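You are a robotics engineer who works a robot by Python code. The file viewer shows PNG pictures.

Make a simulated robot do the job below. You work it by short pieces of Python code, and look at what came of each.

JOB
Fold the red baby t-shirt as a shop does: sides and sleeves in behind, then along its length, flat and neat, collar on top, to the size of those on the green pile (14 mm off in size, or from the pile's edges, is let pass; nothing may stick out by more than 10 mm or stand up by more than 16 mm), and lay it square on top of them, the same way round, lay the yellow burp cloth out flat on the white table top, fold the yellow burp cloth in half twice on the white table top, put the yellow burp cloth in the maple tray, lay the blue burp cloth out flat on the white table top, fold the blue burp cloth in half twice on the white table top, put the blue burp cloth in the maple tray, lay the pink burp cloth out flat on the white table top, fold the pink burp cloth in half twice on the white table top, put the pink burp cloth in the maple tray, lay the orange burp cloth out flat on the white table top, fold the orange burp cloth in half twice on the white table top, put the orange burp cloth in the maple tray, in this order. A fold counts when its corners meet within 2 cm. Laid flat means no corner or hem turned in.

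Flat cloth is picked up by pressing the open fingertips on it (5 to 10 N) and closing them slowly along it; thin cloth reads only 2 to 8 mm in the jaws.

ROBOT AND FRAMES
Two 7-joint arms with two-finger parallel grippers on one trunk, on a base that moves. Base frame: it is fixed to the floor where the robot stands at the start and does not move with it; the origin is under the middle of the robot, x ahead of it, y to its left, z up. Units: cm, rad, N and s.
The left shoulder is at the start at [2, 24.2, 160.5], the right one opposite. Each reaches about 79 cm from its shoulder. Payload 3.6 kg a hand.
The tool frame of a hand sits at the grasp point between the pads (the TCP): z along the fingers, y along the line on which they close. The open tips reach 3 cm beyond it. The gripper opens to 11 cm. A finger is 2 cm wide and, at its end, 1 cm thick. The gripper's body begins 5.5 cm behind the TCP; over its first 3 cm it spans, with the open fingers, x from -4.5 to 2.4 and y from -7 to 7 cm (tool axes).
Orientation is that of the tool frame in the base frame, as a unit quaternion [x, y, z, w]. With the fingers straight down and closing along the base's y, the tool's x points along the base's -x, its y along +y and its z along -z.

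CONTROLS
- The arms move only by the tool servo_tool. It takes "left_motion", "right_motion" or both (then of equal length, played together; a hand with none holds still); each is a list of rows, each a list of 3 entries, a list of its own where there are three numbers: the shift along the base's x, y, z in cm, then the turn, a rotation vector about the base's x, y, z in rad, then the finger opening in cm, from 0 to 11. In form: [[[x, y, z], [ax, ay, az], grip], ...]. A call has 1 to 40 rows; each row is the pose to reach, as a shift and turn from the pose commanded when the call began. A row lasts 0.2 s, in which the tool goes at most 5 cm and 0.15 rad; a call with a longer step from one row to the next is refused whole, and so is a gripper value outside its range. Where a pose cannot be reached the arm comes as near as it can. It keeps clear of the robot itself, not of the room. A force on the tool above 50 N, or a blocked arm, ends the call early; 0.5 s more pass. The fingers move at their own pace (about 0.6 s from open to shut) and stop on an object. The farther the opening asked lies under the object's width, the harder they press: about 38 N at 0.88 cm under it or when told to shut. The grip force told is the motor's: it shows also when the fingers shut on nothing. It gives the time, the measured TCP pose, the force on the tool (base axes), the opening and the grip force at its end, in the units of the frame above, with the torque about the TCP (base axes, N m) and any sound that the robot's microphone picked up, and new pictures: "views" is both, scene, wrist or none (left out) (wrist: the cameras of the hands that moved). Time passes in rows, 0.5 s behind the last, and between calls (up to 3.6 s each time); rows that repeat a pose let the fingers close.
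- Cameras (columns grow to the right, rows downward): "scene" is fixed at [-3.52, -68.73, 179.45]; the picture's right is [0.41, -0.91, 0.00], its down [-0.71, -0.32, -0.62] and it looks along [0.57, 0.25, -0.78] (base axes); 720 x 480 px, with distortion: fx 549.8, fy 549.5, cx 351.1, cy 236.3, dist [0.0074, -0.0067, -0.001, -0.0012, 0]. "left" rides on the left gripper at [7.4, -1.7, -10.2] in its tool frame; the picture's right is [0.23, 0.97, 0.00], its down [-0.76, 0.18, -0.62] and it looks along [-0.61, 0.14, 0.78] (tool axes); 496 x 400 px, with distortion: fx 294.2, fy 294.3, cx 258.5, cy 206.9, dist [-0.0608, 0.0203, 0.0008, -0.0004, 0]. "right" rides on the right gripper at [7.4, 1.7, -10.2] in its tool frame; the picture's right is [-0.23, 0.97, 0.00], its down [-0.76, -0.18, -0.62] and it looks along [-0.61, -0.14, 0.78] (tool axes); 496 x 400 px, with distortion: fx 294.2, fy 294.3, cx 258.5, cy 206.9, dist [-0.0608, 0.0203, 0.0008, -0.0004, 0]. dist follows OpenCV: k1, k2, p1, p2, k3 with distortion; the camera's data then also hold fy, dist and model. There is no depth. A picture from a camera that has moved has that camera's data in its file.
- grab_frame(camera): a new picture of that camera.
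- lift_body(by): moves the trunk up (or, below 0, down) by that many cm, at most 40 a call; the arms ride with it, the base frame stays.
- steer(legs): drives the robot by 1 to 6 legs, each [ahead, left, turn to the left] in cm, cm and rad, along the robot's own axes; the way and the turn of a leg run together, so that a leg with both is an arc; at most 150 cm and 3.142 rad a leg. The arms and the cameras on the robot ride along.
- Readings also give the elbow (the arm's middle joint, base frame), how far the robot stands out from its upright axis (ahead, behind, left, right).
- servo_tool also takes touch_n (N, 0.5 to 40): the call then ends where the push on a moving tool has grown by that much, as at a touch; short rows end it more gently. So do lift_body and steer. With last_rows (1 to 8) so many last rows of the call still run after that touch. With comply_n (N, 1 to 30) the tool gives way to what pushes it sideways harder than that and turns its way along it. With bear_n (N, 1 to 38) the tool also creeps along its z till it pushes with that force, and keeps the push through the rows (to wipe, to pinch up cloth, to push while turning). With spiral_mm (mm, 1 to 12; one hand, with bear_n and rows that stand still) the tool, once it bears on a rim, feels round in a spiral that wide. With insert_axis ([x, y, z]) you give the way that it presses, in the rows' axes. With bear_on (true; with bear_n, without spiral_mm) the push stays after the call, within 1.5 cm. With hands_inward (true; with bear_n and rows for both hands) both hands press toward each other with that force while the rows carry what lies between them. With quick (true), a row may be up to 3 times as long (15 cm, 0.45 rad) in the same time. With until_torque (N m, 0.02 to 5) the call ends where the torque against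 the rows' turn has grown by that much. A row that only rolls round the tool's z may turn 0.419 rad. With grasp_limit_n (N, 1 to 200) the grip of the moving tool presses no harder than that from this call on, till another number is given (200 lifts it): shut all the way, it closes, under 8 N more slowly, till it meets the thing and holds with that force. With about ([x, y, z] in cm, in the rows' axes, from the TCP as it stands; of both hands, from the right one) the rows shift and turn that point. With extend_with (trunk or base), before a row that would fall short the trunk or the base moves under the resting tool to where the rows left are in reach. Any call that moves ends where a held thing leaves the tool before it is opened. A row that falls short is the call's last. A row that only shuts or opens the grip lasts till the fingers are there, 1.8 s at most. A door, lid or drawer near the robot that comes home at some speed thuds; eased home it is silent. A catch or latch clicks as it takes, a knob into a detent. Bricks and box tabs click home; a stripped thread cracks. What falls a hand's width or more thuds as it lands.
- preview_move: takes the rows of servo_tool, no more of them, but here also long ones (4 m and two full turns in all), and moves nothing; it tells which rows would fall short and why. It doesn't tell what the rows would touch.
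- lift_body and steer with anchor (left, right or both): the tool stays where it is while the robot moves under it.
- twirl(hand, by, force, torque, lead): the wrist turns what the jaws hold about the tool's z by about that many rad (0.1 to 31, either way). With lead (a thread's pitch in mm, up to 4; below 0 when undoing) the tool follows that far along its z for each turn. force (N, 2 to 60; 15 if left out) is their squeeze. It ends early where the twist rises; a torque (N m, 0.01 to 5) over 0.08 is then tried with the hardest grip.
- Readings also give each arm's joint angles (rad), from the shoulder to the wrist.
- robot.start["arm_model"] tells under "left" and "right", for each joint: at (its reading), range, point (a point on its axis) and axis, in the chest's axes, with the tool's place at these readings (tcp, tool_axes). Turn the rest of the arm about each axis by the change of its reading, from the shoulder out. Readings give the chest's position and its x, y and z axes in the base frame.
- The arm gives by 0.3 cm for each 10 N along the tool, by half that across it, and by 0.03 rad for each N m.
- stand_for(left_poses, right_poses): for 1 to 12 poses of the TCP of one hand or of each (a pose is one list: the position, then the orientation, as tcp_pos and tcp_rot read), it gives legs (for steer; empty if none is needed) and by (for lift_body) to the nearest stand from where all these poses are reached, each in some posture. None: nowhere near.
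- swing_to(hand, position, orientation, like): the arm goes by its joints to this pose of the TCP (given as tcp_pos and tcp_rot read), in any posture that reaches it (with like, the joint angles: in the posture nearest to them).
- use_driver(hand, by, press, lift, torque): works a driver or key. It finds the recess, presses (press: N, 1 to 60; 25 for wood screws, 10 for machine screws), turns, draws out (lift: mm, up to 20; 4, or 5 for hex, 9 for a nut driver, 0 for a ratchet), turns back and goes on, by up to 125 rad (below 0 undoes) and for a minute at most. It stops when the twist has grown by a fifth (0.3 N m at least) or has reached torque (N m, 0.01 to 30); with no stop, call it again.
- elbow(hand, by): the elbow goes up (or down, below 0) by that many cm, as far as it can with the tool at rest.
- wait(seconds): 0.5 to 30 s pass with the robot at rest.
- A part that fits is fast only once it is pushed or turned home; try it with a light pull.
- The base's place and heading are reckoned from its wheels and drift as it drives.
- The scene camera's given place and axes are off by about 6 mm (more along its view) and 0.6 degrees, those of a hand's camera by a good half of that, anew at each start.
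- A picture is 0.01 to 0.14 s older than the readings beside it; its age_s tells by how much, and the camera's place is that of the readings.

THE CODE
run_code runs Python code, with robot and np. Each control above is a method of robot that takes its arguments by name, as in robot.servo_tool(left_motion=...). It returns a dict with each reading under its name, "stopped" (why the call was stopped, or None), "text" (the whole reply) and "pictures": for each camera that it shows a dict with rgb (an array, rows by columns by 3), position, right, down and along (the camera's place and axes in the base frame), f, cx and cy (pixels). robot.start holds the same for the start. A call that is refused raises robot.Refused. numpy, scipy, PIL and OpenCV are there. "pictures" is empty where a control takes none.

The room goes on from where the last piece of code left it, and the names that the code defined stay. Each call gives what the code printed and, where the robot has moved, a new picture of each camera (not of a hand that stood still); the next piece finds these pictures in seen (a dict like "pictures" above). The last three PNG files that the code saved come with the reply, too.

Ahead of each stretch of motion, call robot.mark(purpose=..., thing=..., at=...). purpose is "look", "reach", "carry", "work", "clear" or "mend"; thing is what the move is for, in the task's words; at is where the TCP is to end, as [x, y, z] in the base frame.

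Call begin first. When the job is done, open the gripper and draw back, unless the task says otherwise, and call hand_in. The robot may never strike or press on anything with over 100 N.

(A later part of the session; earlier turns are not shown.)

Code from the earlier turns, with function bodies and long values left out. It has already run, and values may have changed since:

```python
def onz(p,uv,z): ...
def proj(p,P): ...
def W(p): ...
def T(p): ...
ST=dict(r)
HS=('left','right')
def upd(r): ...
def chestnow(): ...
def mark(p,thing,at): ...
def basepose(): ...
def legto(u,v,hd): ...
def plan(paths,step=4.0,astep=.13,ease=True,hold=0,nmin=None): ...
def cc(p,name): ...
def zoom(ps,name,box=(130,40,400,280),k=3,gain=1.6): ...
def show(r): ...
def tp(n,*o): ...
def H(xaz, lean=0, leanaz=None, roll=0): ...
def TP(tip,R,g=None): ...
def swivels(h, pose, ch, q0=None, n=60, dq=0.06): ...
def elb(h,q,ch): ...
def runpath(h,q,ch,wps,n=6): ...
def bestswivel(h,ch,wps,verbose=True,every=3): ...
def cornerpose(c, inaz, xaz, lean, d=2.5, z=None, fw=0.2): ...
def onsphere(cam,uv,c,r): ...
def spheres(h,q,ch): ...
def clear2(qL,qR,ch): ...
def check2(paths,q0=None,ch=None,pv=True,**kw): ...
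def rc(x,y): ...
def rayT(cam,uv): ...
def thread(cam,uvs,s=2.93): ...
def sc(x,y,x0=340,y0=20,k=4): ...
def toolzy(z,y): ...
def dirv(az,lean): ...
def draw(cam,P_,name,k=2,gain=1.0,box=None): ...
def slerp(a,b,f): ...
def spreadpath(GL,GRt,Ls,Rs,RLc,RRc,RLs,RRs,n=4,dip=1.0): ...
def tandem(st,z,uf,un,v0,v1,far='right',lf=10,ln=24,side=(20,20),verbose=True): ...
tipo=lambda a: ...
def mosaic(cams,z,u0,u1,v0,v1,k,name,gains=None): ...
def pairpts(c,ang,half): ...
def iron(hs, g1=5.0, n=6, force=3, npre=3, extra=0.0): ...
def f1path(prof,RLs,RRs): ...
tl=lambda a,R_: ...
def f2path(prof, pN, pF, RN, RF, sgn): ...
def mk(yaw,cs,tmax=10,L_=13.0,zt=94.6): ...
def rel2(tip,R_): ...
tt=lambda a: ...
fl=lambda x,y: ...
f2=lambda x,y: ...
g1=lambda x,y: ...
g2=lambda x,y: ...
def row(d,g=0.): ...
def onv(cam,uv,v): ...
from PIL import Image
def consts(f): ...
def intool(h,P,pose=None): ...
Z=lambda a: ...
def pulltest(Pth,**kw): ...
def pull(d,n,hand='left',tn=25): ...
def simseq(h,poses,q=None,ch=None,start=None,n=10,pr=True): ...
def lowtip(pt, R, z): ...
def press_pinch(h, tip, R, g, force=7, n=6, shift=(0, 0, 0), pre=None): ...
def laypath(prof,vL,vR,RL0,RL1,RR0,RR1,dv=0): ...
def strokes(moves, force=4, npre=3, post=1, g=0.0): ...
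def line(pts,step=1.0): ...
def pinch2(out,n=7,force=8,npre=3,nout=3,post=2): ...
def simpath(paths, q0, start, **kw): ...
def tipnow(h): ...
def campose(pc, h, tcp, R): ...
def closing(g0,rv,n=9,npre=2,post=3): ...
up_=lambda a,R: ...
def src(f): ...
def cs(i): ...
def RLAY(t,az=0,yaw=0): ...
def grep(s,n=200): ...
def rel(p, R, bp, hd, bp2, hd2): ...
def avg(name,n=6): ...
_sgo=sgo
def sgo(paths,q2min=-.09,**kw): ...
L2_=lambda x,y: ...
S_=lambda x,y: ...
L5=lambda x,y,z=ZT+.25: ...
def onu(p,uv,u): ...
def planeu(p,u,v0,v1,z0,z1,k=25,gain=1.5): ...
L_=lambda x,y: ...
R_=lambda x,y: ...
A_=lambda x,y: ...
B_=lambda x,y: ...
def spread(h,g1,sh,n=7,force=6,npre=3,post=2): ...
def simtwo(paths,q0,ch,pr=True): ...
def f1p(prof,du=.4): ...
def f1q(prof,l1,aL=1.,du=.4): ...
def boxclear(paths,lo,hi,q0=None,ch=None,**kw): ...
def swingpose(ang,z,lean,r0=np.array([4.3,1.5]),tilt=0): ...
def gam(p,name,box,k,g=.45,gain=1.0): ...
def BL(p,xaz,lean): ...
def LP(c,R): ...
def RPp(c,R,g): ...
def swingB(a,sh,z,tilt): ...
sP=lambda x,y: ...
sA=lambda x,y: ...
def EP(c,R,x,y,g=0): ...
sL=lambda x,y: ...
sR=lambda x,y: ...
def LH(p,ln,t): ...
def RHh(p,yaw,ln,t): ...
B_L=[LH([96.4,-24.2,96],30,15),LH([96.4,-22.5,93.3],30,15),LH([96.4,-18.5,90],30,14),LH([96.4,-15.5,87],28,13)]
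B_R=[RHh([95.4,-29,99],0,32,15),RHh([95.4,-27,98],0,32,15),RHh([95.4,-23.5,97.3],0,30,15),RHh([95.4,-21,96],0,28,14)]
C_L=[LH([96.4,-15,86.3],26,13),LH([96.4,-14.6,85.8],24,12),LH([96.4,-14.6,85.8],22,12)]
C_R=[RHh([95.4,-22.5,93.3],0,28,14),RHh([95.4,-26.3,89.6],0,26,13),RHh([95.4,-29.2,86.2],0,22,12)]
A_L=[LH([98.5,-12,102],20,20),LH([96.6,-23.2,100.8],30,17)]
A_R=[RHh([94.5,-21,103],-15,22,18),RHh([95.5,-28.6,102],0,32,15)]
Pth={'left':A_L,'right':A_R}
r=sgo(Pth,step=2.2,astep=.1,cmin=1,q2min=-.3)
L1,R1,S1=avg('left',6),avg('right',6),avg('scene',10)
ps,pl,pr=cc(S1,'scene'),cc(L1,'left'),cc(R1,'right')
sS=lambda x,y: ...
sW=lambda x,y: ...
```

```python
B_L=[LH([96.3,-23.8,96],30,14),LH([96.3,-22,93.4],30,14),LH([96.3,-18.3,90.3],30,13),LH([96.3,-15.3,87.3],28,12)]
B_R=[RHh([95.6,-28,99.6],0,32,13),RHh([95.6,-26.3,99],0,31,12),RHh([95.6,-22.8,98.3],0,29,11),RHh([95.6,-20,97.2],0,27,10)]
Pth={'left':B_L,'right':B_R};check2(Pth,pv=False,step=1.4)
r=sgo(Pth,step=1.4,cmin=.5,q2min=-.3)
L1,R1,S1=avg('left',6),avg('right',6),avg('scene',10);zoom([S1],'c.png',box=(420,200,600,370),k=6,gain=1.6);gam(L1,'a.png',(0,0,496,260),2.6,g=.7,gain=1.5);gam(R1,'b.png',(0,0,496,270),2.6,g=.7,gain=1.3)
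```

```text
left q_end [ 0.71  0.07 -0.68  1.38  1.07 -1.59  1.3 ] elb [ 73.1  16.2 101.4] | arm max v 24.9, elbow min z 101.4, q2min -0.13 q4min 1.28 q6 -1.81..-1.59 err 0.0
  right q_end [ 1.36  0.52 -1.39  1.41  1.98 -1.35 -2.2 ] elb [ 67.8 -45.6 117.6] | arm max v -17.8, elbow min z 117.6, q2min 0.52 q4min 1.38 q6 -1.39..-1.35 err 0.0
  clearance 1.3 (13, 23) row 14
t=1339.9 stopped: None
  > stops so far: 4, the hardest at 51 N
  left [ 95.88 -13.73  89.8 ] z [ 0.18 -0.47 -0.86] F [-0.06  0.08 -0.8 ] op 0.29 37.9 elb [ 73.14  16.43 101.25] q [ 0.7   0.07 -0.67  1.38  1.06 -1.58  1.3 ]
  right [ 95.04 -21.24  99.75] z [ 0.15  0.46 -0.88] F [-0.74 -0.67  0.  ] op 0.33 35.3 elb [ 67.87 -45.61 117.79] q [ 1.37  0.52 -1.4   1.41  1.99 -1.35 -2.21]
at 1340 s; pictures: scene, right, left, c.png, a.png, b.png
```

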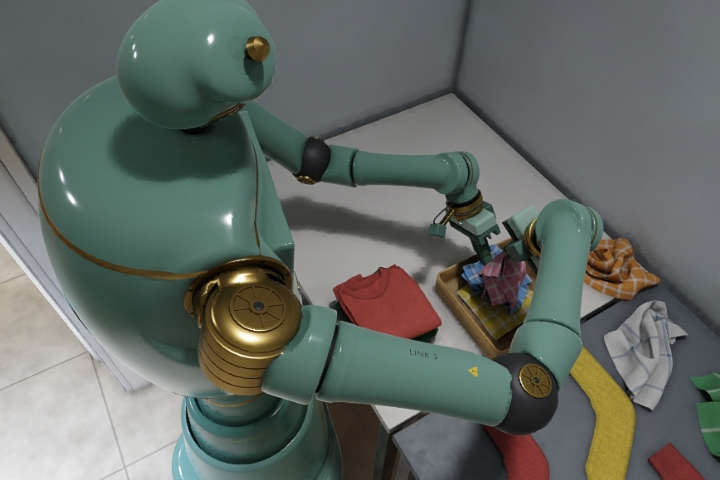

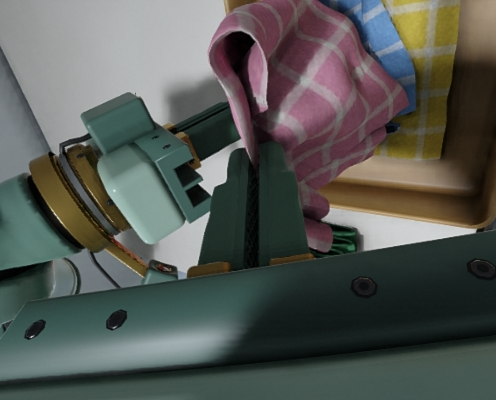

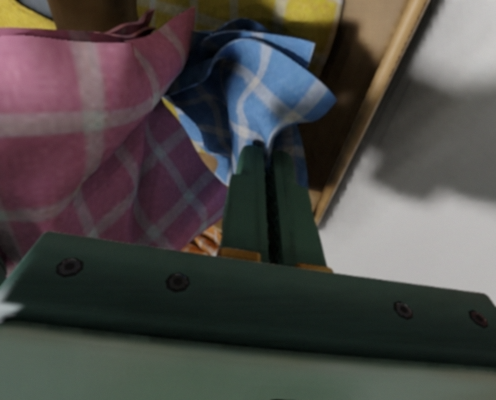

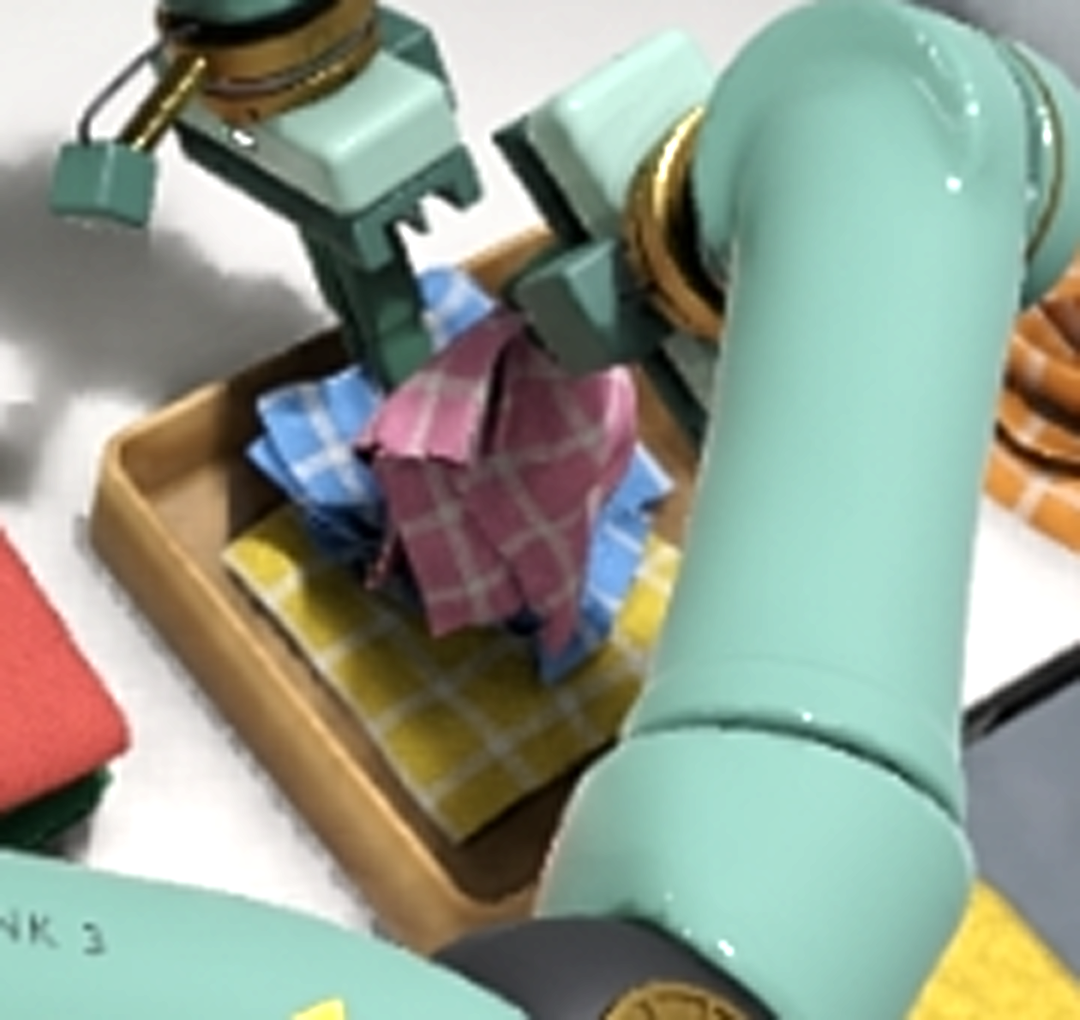

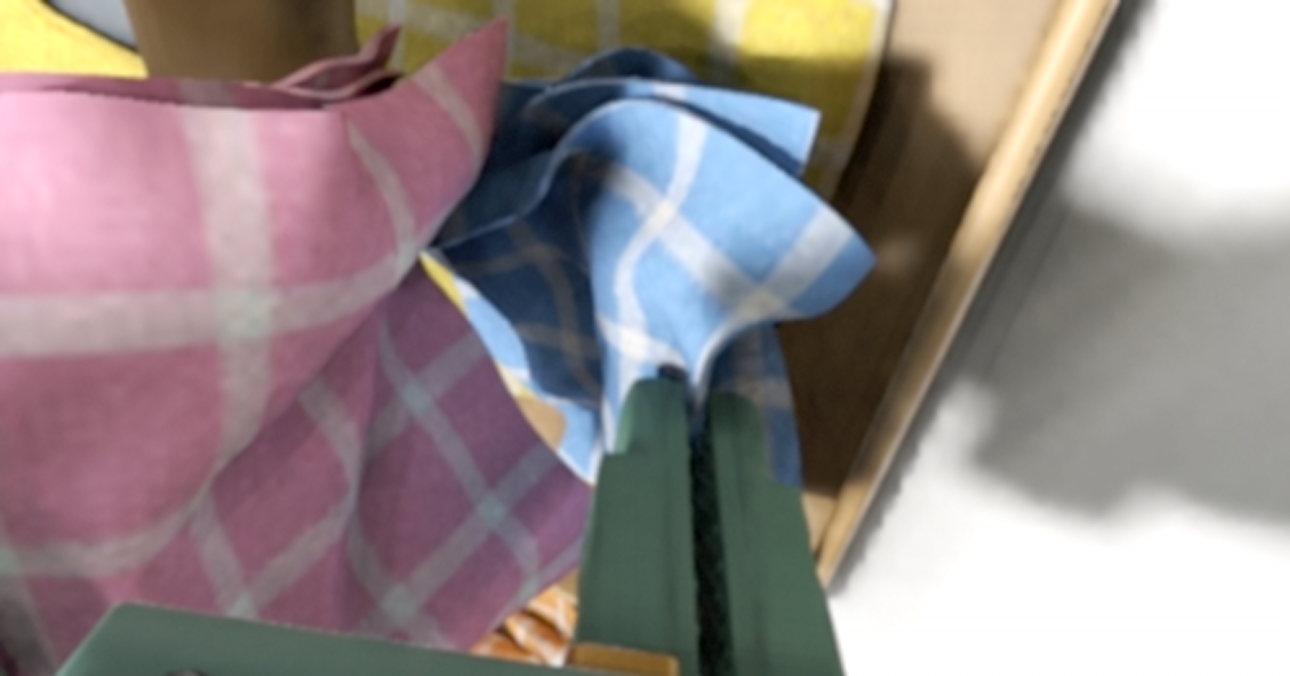

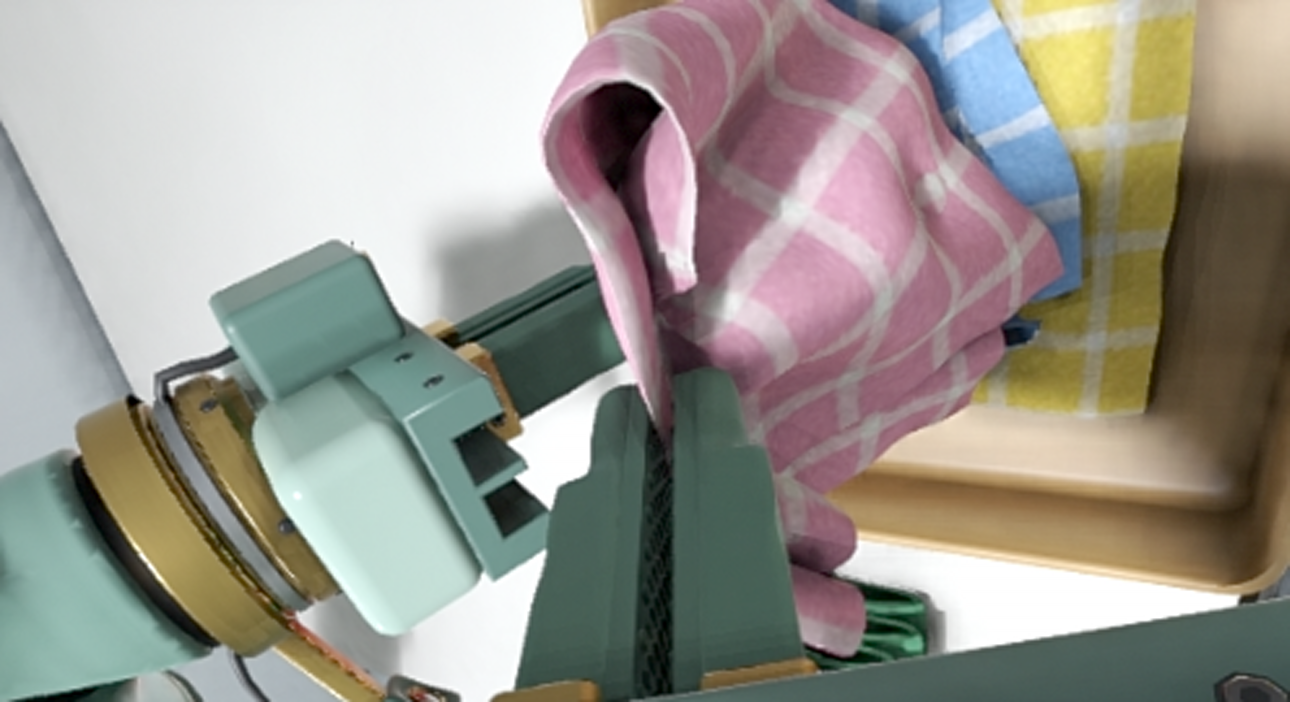

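```python
ps,pl,pr=cc(S1,'scene'),cc(L1,'left'),cc(R1,'right');sS=lambda x,y:(420+x/6,200+y/6)
tp('pink B',(ps,sS(555,655)),(pr,sW(1062,272)));tp('pink A',(ps,sS(435,635)),(pl,sW(395,28)));tp('link',(ps,sS(372,587)),(pl,sW(503,20)))
mark('clear','blue burp cloth',[92,-8,96])
Rl=LH([0,0,0],26,12)[1]
Pth={'left':[TP([96.1,-14.3,86],Rl,0),TP([96,-14.2,85.1],Rl,0),TP([96,-14.9,85.6],Rl,1.9),TP([95.8,-14.2,88],Rl,2.2),TP([93.5,-10,92],tl(14,H(180,24,270)),4),TP([91,-8,93],tl(14,H(175,22,270)),6)],
     'right':[RHh([95.6,-19.6,97.7],0,26,10),RHh([95.6,-19.4,98],0,25,10)]+[RHh([95.6,-19.4,98],0,25,10)]*4}
check2(Pth,pv=False,step=1.3)
r=sgo(Pth,step=1.3,cmin=.3,q2min=-.3)
L1,R1,S1=avg('left',6),avg('right',6),avg('scene',10);zoom([S1],'c.png',box=(420,200,600,370),k=6,gain=1.6);gam(L1,'a.png',(0,0,496,260),2.6,g=.7,gain=1.5);gam(R1,'b.png',(0,0,496,270),2.6,g=.7,gain=1.3)
```

```text
pink B [ 95.16 -25.64  84.42] [0.14, 0.14]
pink A [ 91.48 -23.34  85.64] [0.01, 0.01]
link [ 90.83 -20.81  85.56] [0.06, 0.06]
  left q_end [ 0.63  0.24 -0.67  1.88  1.26 -2.03  1.6 ] elb [ 71.9  22.1 100.2] | arm max v 28.1, elbow min z 100.2, q2min 0.06 q4min 1.36 q6 -2.03..-1.56 err 0.0
  right q_end [ 1.4   0.5  -1.42  1.43  1.97 -1.37 -2.14] elb [ 68.4 -45.2 118.5] | arm max v -16.8, elbow min z 117.8, q2min 0.50 q4min 1.41 q6 -1.37..-1.35 err 0.0
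  clearance 0.7 (13, 23) row 3
t=1343.2 stopped: None
  > stops so far: 4, the hardest at 51 N
  left [90.31 -6.78 95.68] z [ 0.23 -0.37 -0.9 ] F [-0.96  0.29 -0.2 ] op 6.02 0.1 elb [ 71.79  22.16 100.41] q [ 0.63  0.25 -0.68  1.88  1.25 -2.03  1.6 ]
  right [ 95.15 -20.77 100.72] z [ 0.16  0.43 -0.89] F [ 0.13 -1.02 -0.5 ] op 0.33 35.9 elb [ 68.1  -45.39 118.51] q [ 1.4   0.51 -1.41  1.44  1.97 -1.36 -2.15]
at 1343 s; pictures: scene, right, left, c.png, a.png, b.png
```

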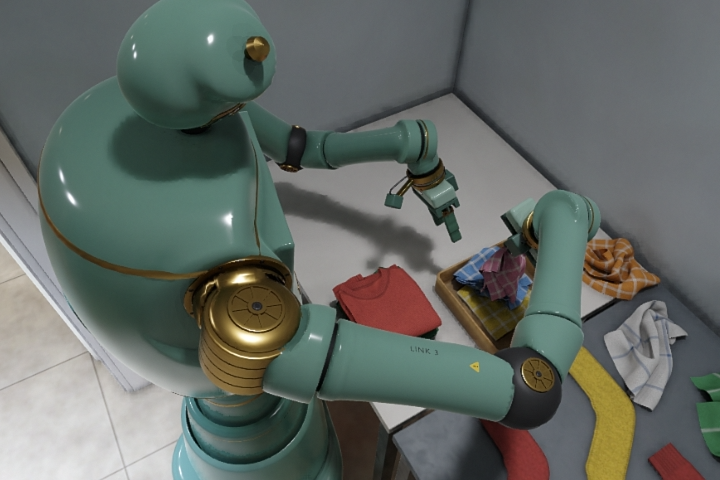

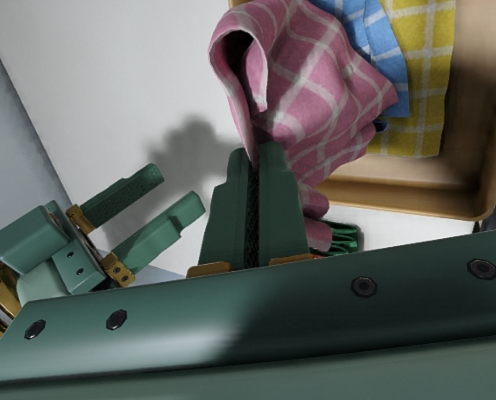

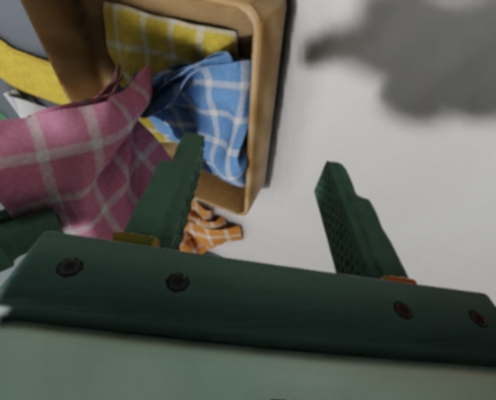

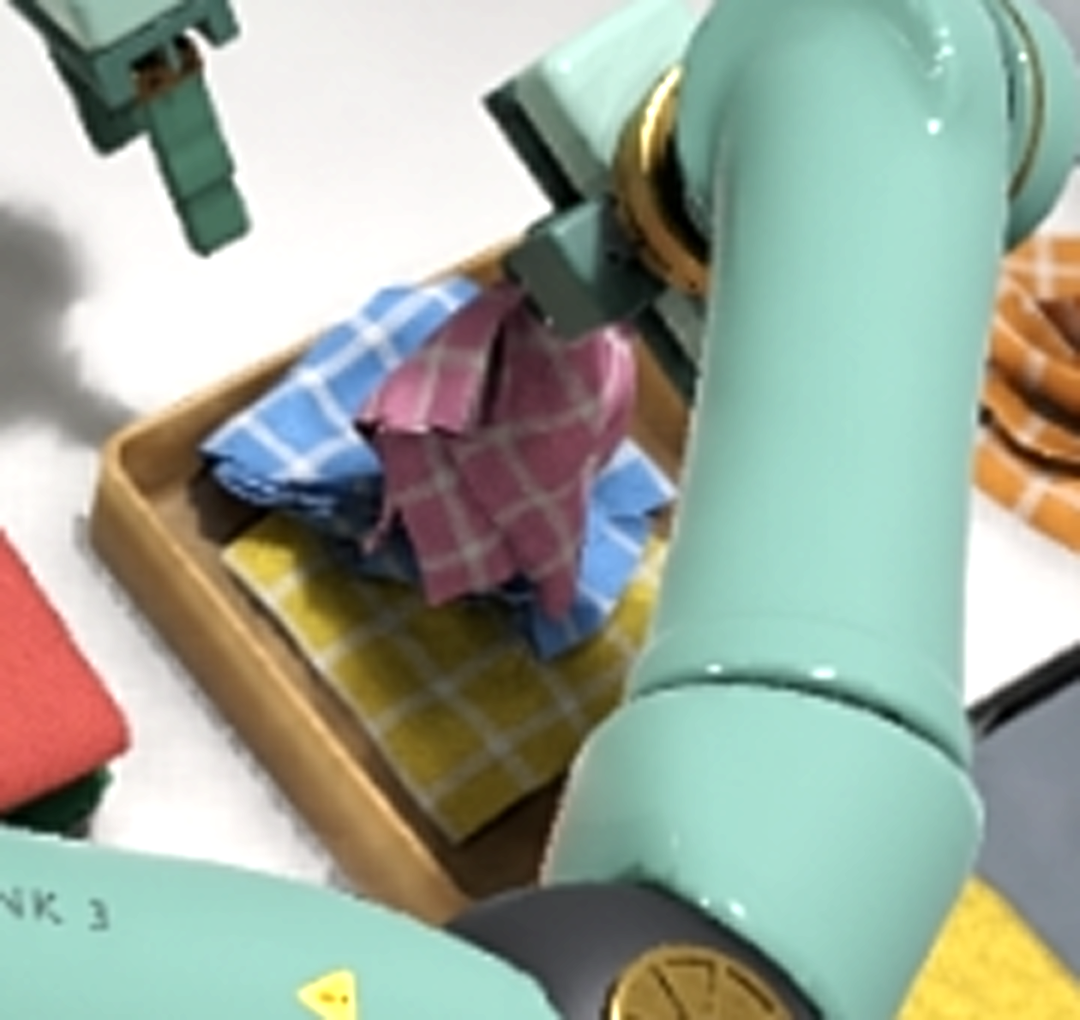

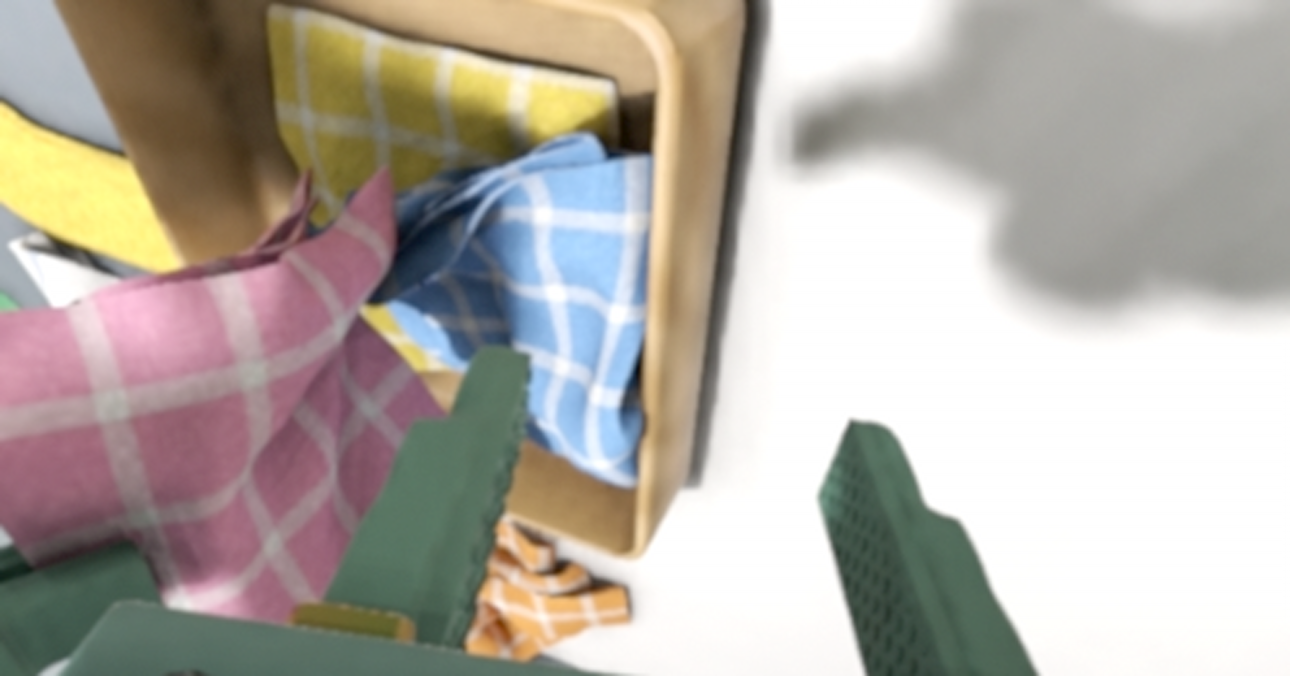

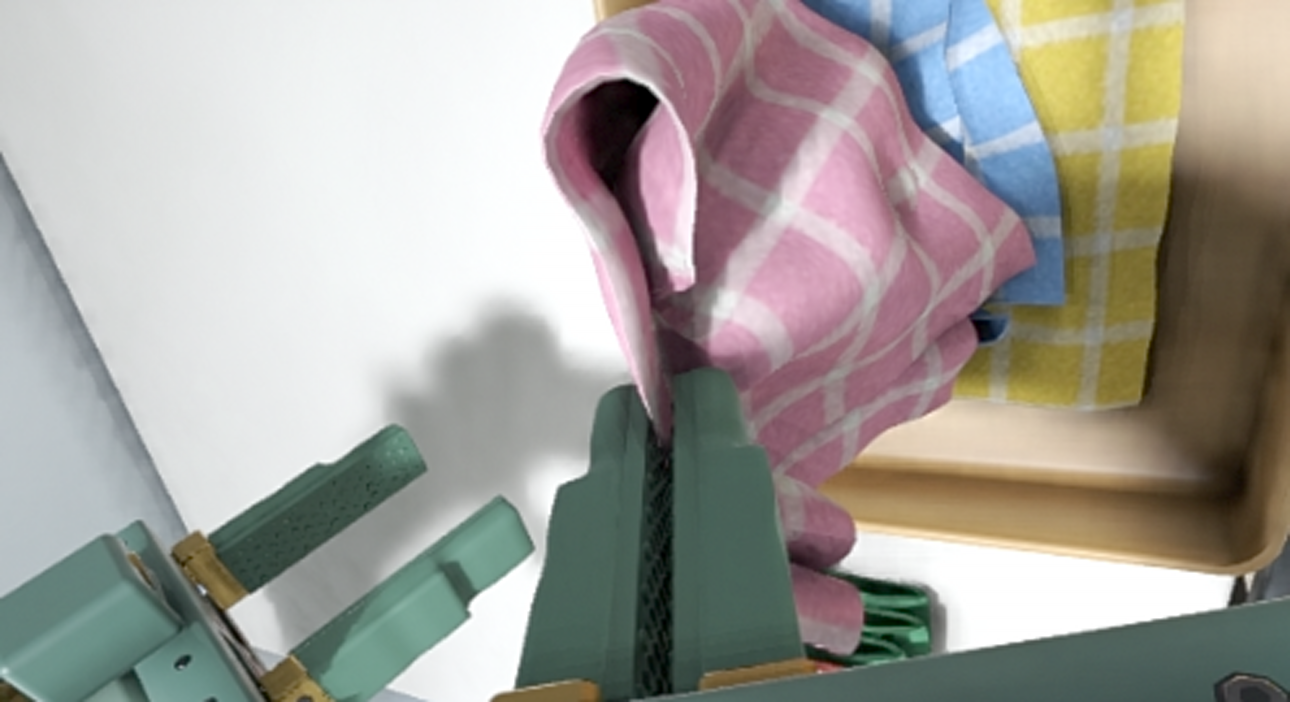

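```python
import time
pS=avg('scene',4);pL=avg('left',3);pR=avg('right',3)
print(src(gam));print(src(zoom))
print(proj(pS,W([[95,-22,86]])))
Image.fromarray(pS['rgb']).save('s.png');Image.fromarray(np.hstack([pL['rgb'],pR['rgb']])).resize((1488,600)).save('h.png')
print(tipnow('left'),tipnow('right'))
```

```text
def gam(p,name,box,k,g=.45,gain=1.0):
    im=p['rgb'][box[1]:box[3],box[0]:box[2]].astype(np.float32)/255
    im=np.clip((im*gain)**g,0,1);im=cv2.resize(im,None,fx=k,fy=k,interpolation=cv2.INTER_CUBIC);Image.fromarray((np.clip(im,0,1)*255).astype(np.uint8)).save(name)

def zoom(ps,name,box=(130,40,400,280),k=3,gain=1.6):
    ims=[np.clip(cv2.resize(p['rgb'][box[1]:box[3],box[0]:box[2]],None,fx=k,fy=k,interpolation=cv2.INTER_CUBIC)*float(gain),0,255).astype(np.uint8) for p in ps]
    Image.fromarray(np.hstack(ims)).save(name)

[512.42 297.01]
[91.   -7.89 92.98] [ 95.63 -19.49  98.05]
at 1343 s; pictures: s.png, h.png
```

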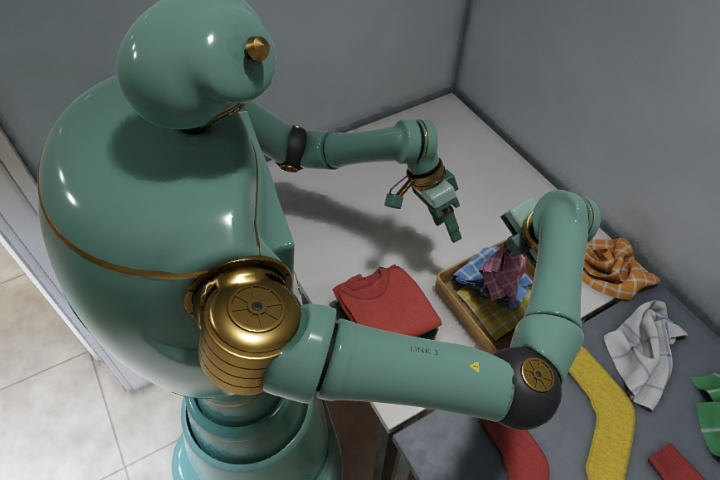

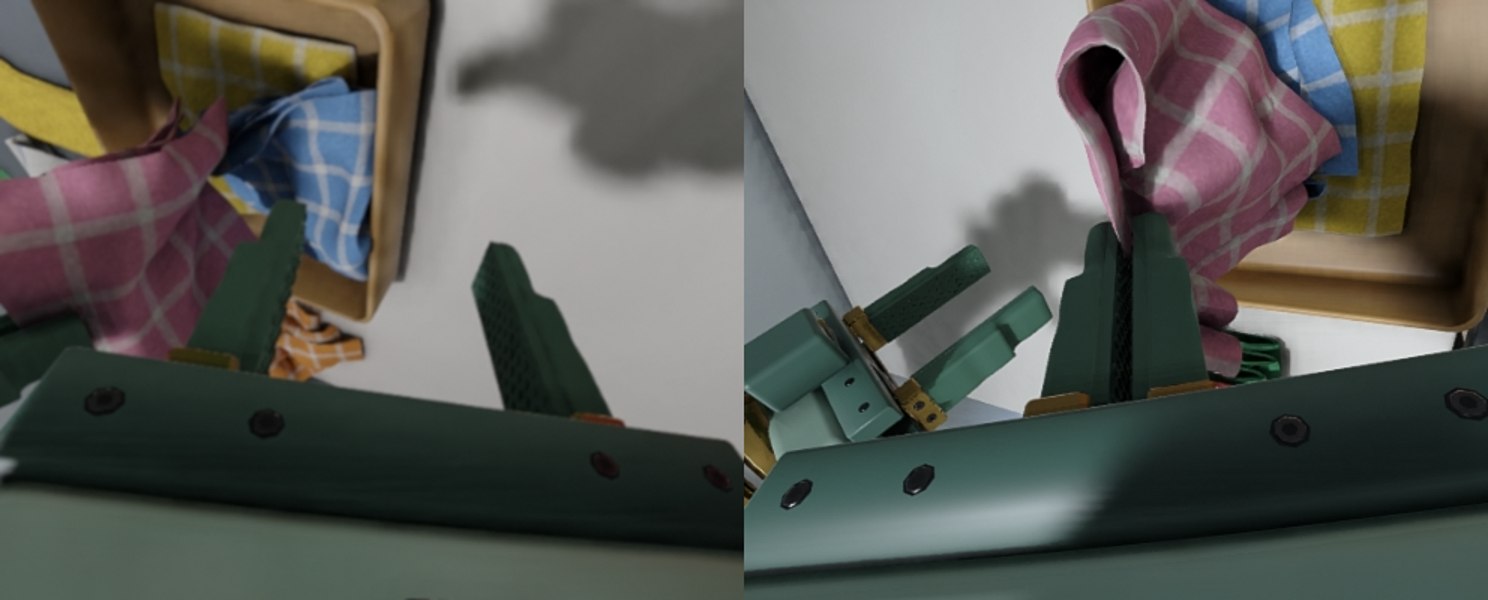

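```python
gam(pS,'a.png',(420,190,600,370),5,g=.7)
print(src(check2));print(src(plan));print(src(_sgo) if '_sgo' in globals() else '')
```

```text
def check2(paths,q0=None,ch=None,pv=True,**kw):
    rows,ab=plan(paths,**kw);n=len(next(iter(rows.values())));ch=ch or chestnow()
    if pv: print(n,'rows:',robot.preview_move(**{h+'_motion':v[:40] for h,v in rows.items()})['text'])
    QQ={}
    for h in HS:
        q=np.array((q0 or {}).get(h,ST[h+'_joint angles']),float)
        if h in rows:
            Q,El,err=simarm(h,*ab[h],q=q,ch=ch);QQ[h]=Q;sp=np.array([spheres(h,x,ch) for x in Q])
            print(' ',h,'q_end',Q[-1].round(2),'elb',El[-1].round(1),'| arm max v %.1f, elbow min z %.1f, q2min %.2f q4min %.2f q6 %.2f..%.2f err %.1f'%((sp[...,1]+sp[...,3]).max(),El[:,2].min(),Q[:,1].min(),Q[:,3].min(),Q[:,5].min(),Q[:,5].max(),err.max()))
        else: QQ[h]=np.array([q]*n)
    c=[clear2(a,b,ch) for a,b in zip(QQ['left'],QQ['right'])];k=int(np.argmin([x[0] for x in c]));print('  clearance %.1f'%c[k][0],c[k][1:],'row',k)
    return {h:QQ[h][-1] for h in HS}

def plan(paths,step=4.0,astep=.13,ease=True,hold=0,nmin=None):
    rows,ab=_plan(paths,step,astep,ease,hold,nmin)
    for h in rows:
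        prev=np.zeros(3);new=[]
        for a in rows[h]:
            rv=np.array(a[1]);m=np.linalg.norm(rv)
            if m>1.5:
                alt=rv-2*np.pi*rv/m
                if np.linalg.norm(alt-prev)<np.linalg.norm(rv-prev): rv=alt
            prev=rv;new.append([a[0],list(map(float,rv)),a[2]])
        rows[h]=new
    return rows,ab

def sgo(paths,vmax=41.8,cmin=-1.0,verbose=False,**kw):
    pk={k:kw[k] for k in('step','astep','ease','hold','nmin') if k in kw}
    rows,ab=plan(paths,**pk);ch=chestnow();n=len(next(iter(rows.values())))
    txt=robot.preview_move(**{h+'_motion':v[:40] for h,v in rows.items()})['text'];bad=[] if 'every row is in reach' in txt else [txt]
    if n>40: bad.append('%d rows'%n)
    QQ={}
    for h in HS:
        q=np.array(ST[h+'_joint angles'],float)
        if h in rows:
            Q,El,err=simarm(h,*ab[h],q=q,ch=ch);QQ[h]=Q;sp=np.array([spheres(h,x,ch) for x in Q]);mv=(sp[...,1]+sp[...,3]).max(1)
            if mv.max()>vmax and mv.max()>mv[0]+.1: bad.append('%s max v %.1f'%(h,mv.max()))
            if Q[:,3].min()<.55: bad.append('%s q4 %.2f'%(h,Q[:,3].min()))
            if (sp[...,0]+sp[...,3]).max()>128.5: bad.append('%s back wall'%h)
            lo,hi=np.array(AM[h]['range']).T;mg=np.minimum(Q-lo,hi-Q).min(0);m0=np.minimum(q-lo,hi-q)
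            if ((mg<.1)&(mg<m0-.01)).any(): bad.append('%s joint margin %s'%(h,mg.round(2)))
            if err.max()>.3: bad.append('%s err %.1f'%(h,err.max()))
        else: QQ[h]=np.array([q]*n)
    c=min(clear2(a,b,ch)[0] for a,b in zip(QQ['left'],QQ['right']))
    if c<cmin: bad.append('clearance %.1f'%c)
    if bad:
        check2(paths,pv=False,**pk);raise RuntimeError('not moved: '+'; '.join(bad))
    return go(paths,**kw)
at 1343 s; pictures: a.png
```

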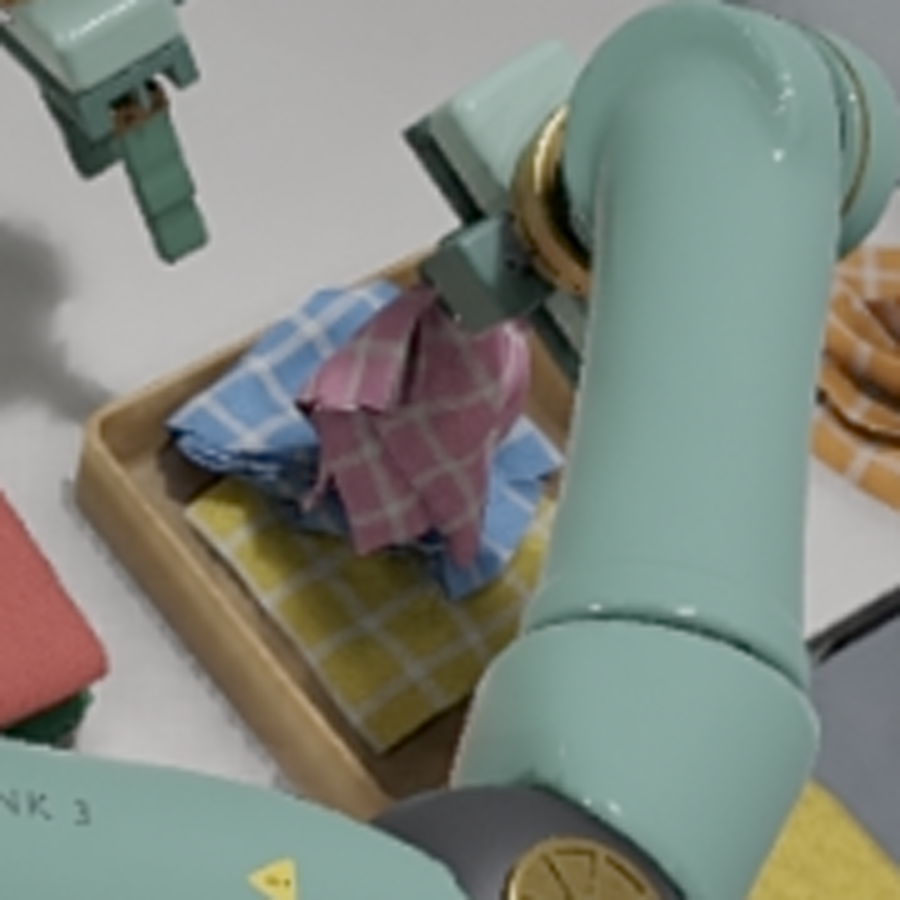

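```python
mark('carry','pink burp cloth',[95.6,-14.5,97.2])
P={'right':[RHh([95.6,-16.5,98.6],0,25,10),RHh([95.6,-14.3,97.2],0,22,10)],'left':[TP([89.5,-3.5,94],tl(14,H(175,26,270)),6),TP([88,0,95],tl(14,H(175,30,270)),6)]}
r=sgo(P,q2min=-.3,step=2)
pS=avg('scene',4);pL=avg('left',3);pR=avg('right',3)
gam(pS,'a.png',(420,190,600,370),5,g=.7)
Image.fromarray(np.hstack([pL['rgb'],pR['rgb']])).resize((1488,600)).save('h.png')
```

```text
t=1345.1 stopped: None
  > stops so far: 4, the hardest at 51 N
  left [87.31  1.67 97.53] z [ 0.21 -0.5  -0.84] F [0.21 0.9  0.2 ] op 6.02 0.1 elb [67.49 30.98 99.92] q [ 0.41  0.49 -0.45  2.16  1.43 -1.93  1.48]
  right [ 95.19 -15.53  99.85] z [ 0.16  0.37 -0.91] F [-0.76 -0.31 -1.  ] op 0.33 36.0 elb [ 70.7  -41.81 118.62] q [ 1.42  0.38 -1.47  1.42  1.87 -1.36 -1.99]
at 1345 s; pictures: scene, right, left, a.png, h.png
```

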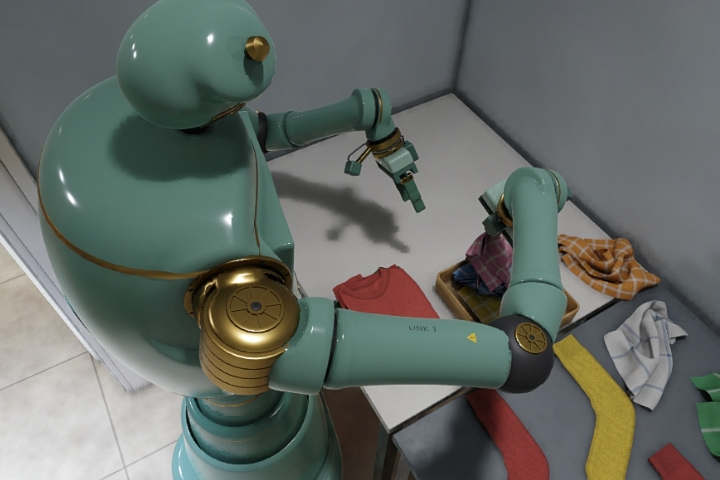

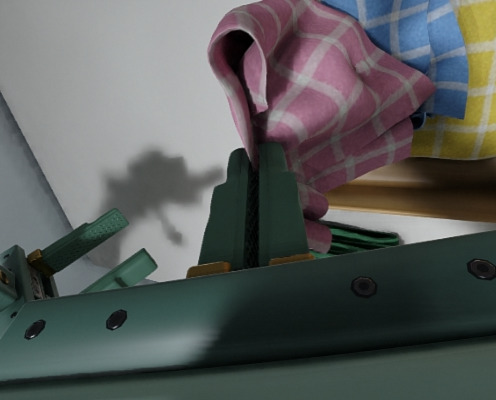

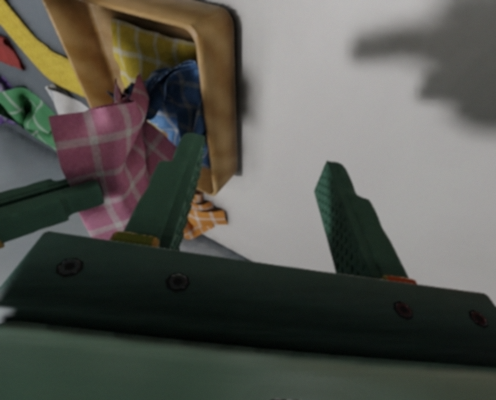

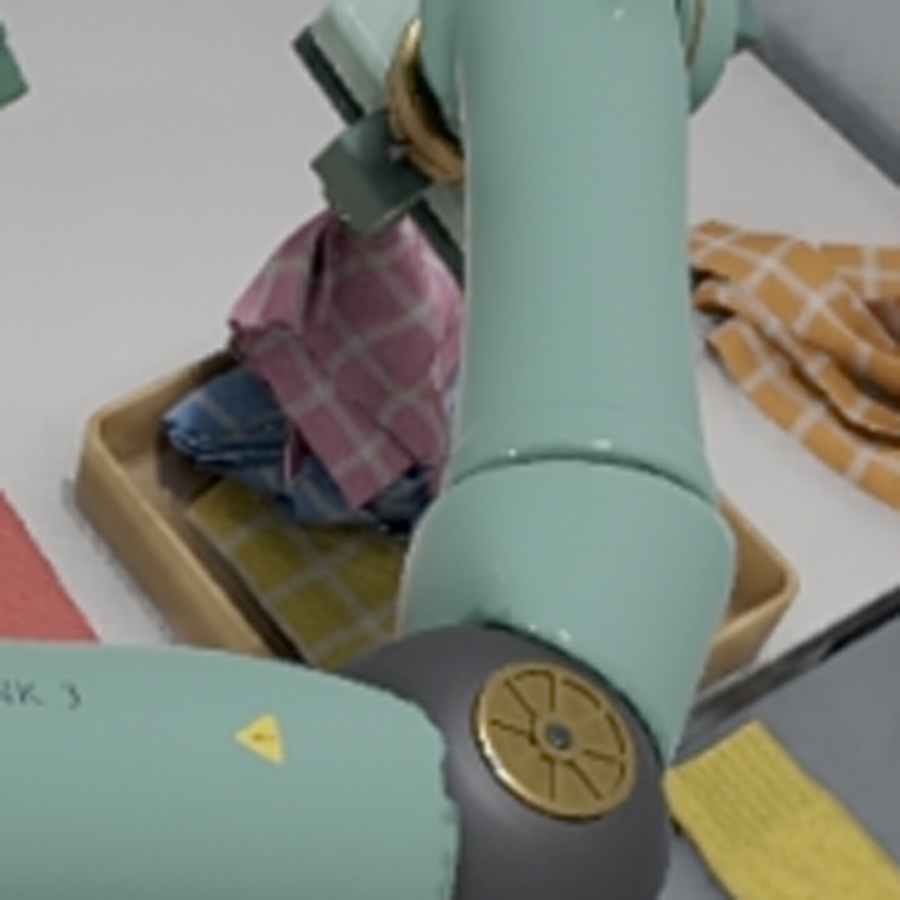

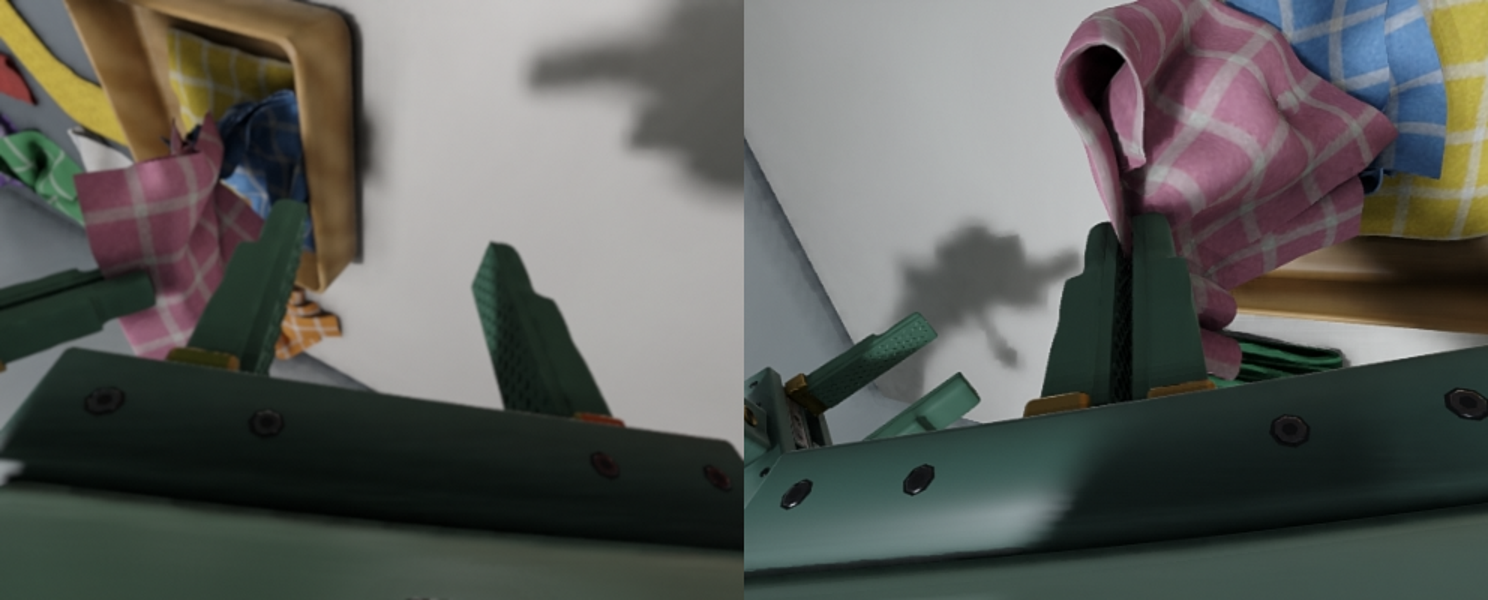

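```python
mark('carry','pink burp cloth',[95.4,-29.2,86])
P={'right':[RHh([95.6,-16,96.2],0,25,10),RHh([95.5,-20,95.8],0,30,10),RHh([95.4,-24,94.6],0,33,10)]}
r=sgo(P,q2min=-.3,step=1.6)
pS=avg('scene',4);pL=avg('left',3);pR=avg('right',3)
gam(pS,'a.png',(420,190,600,370),5,g=.7)
Image.fromarray(np.hstack([pL['rgb'],pR['rgb']])).resize((1488,600)).save('h.png')
```

```text
t=1347.3 stopped: None
  > stops so far: 4, the hardest at 51 N
  left [87.31  1.67 97.52] z [ 0.21 -0.5  -0.84] F [-0.63  1.02  0.4 ] op 6.02 0.1 elb [67.48 30.68 99.74] q [ 0.42  0.49 -0.45  2.16  1.43 -1.93  1.48]
  right [ 94.92 -25.59  97.1 ] z [ 0.15  0.54 -0.83] F [-0.32 -0.24  0.4 ] op 0.33 35.0 elb [ 65.6  -47.25 115.5 ] q [ 1.26  0.59 -1.32  1.33  2.09 -1.32 -2.44]
at 1348 s; pictures: scene, right, a.png, h.png
```

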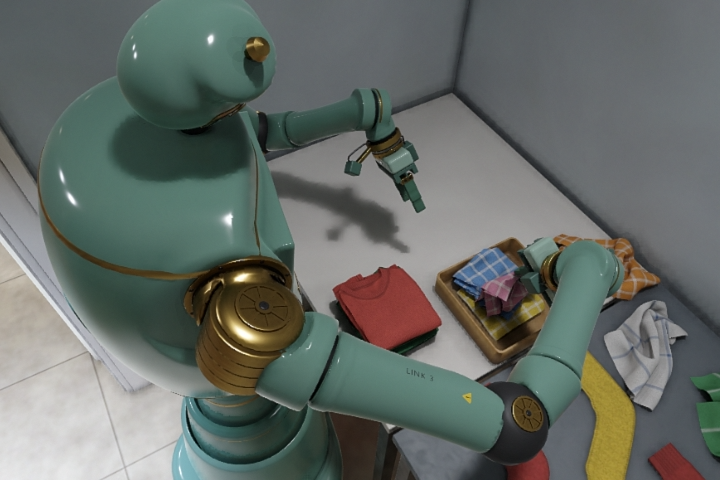

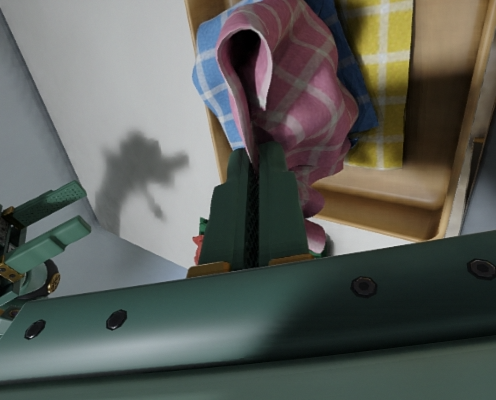

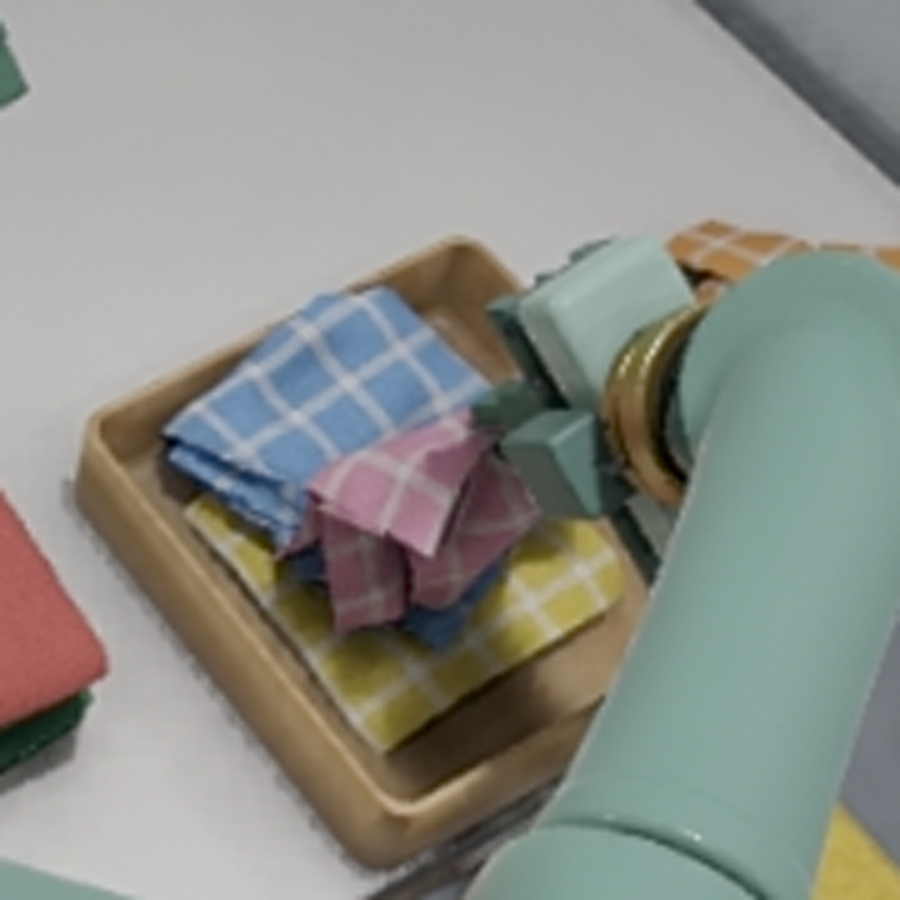

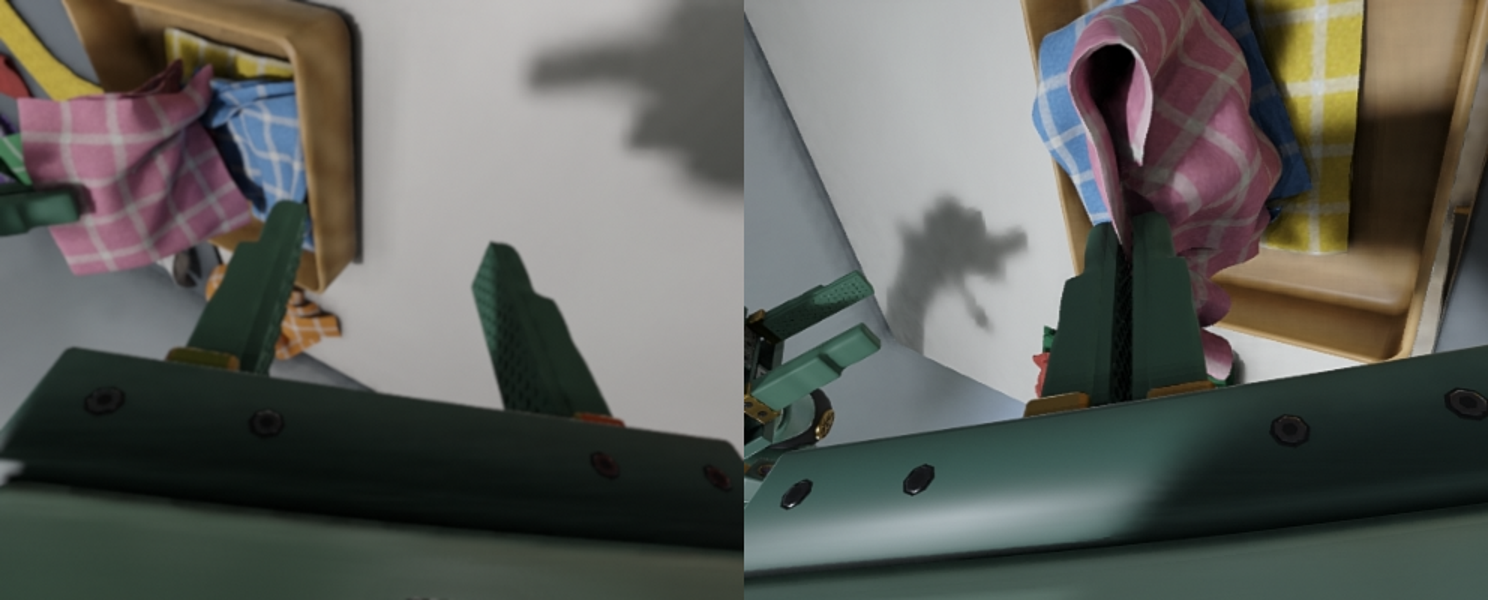

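```python
P={'right':[RHh([95.4,-27.5,93.6],0,36,10),RHh([95.4,-30.6,91.5],0,38,10)]}
r=sgo(P,q2min=-.3,step=1.6)
pS=avg('scene',4);pL=avg('left',3);pR=avg('right',3)
gam(pS,'a.png',(420,200,600,380),5,g=.7)
Image.fromarray(np.hstack([pL['rgb'],pR['rgb']])).resize((1488,600)).save('h.png')
```

```text
t=1349.4 stopped: None
  > stops so far: 4, the hardest at 51 N
  left [87.31  1.65 97.52] z [ 0.21 -0.5  -0.84] F [-0.6 -0.2  0.3] op 6.02 0.0 elb [67.48 30.68 99.74] q [ 0.42  0.49 -0.45  2.16  1.43 -1.93  1.48]
  right [ 95.   -32.38  93.99] z [ 0.14  0.62 -0.77] F [-0.62  0.66 -0.7 ] op 0.29 36.0 elb [ 64.08 -47.81 113.52] q [ 1.16  0.62 -1.2   1.1   2.25 -1.42 -2.75]
at 1349 s; pictures: scene, right, a.png, h.png
```

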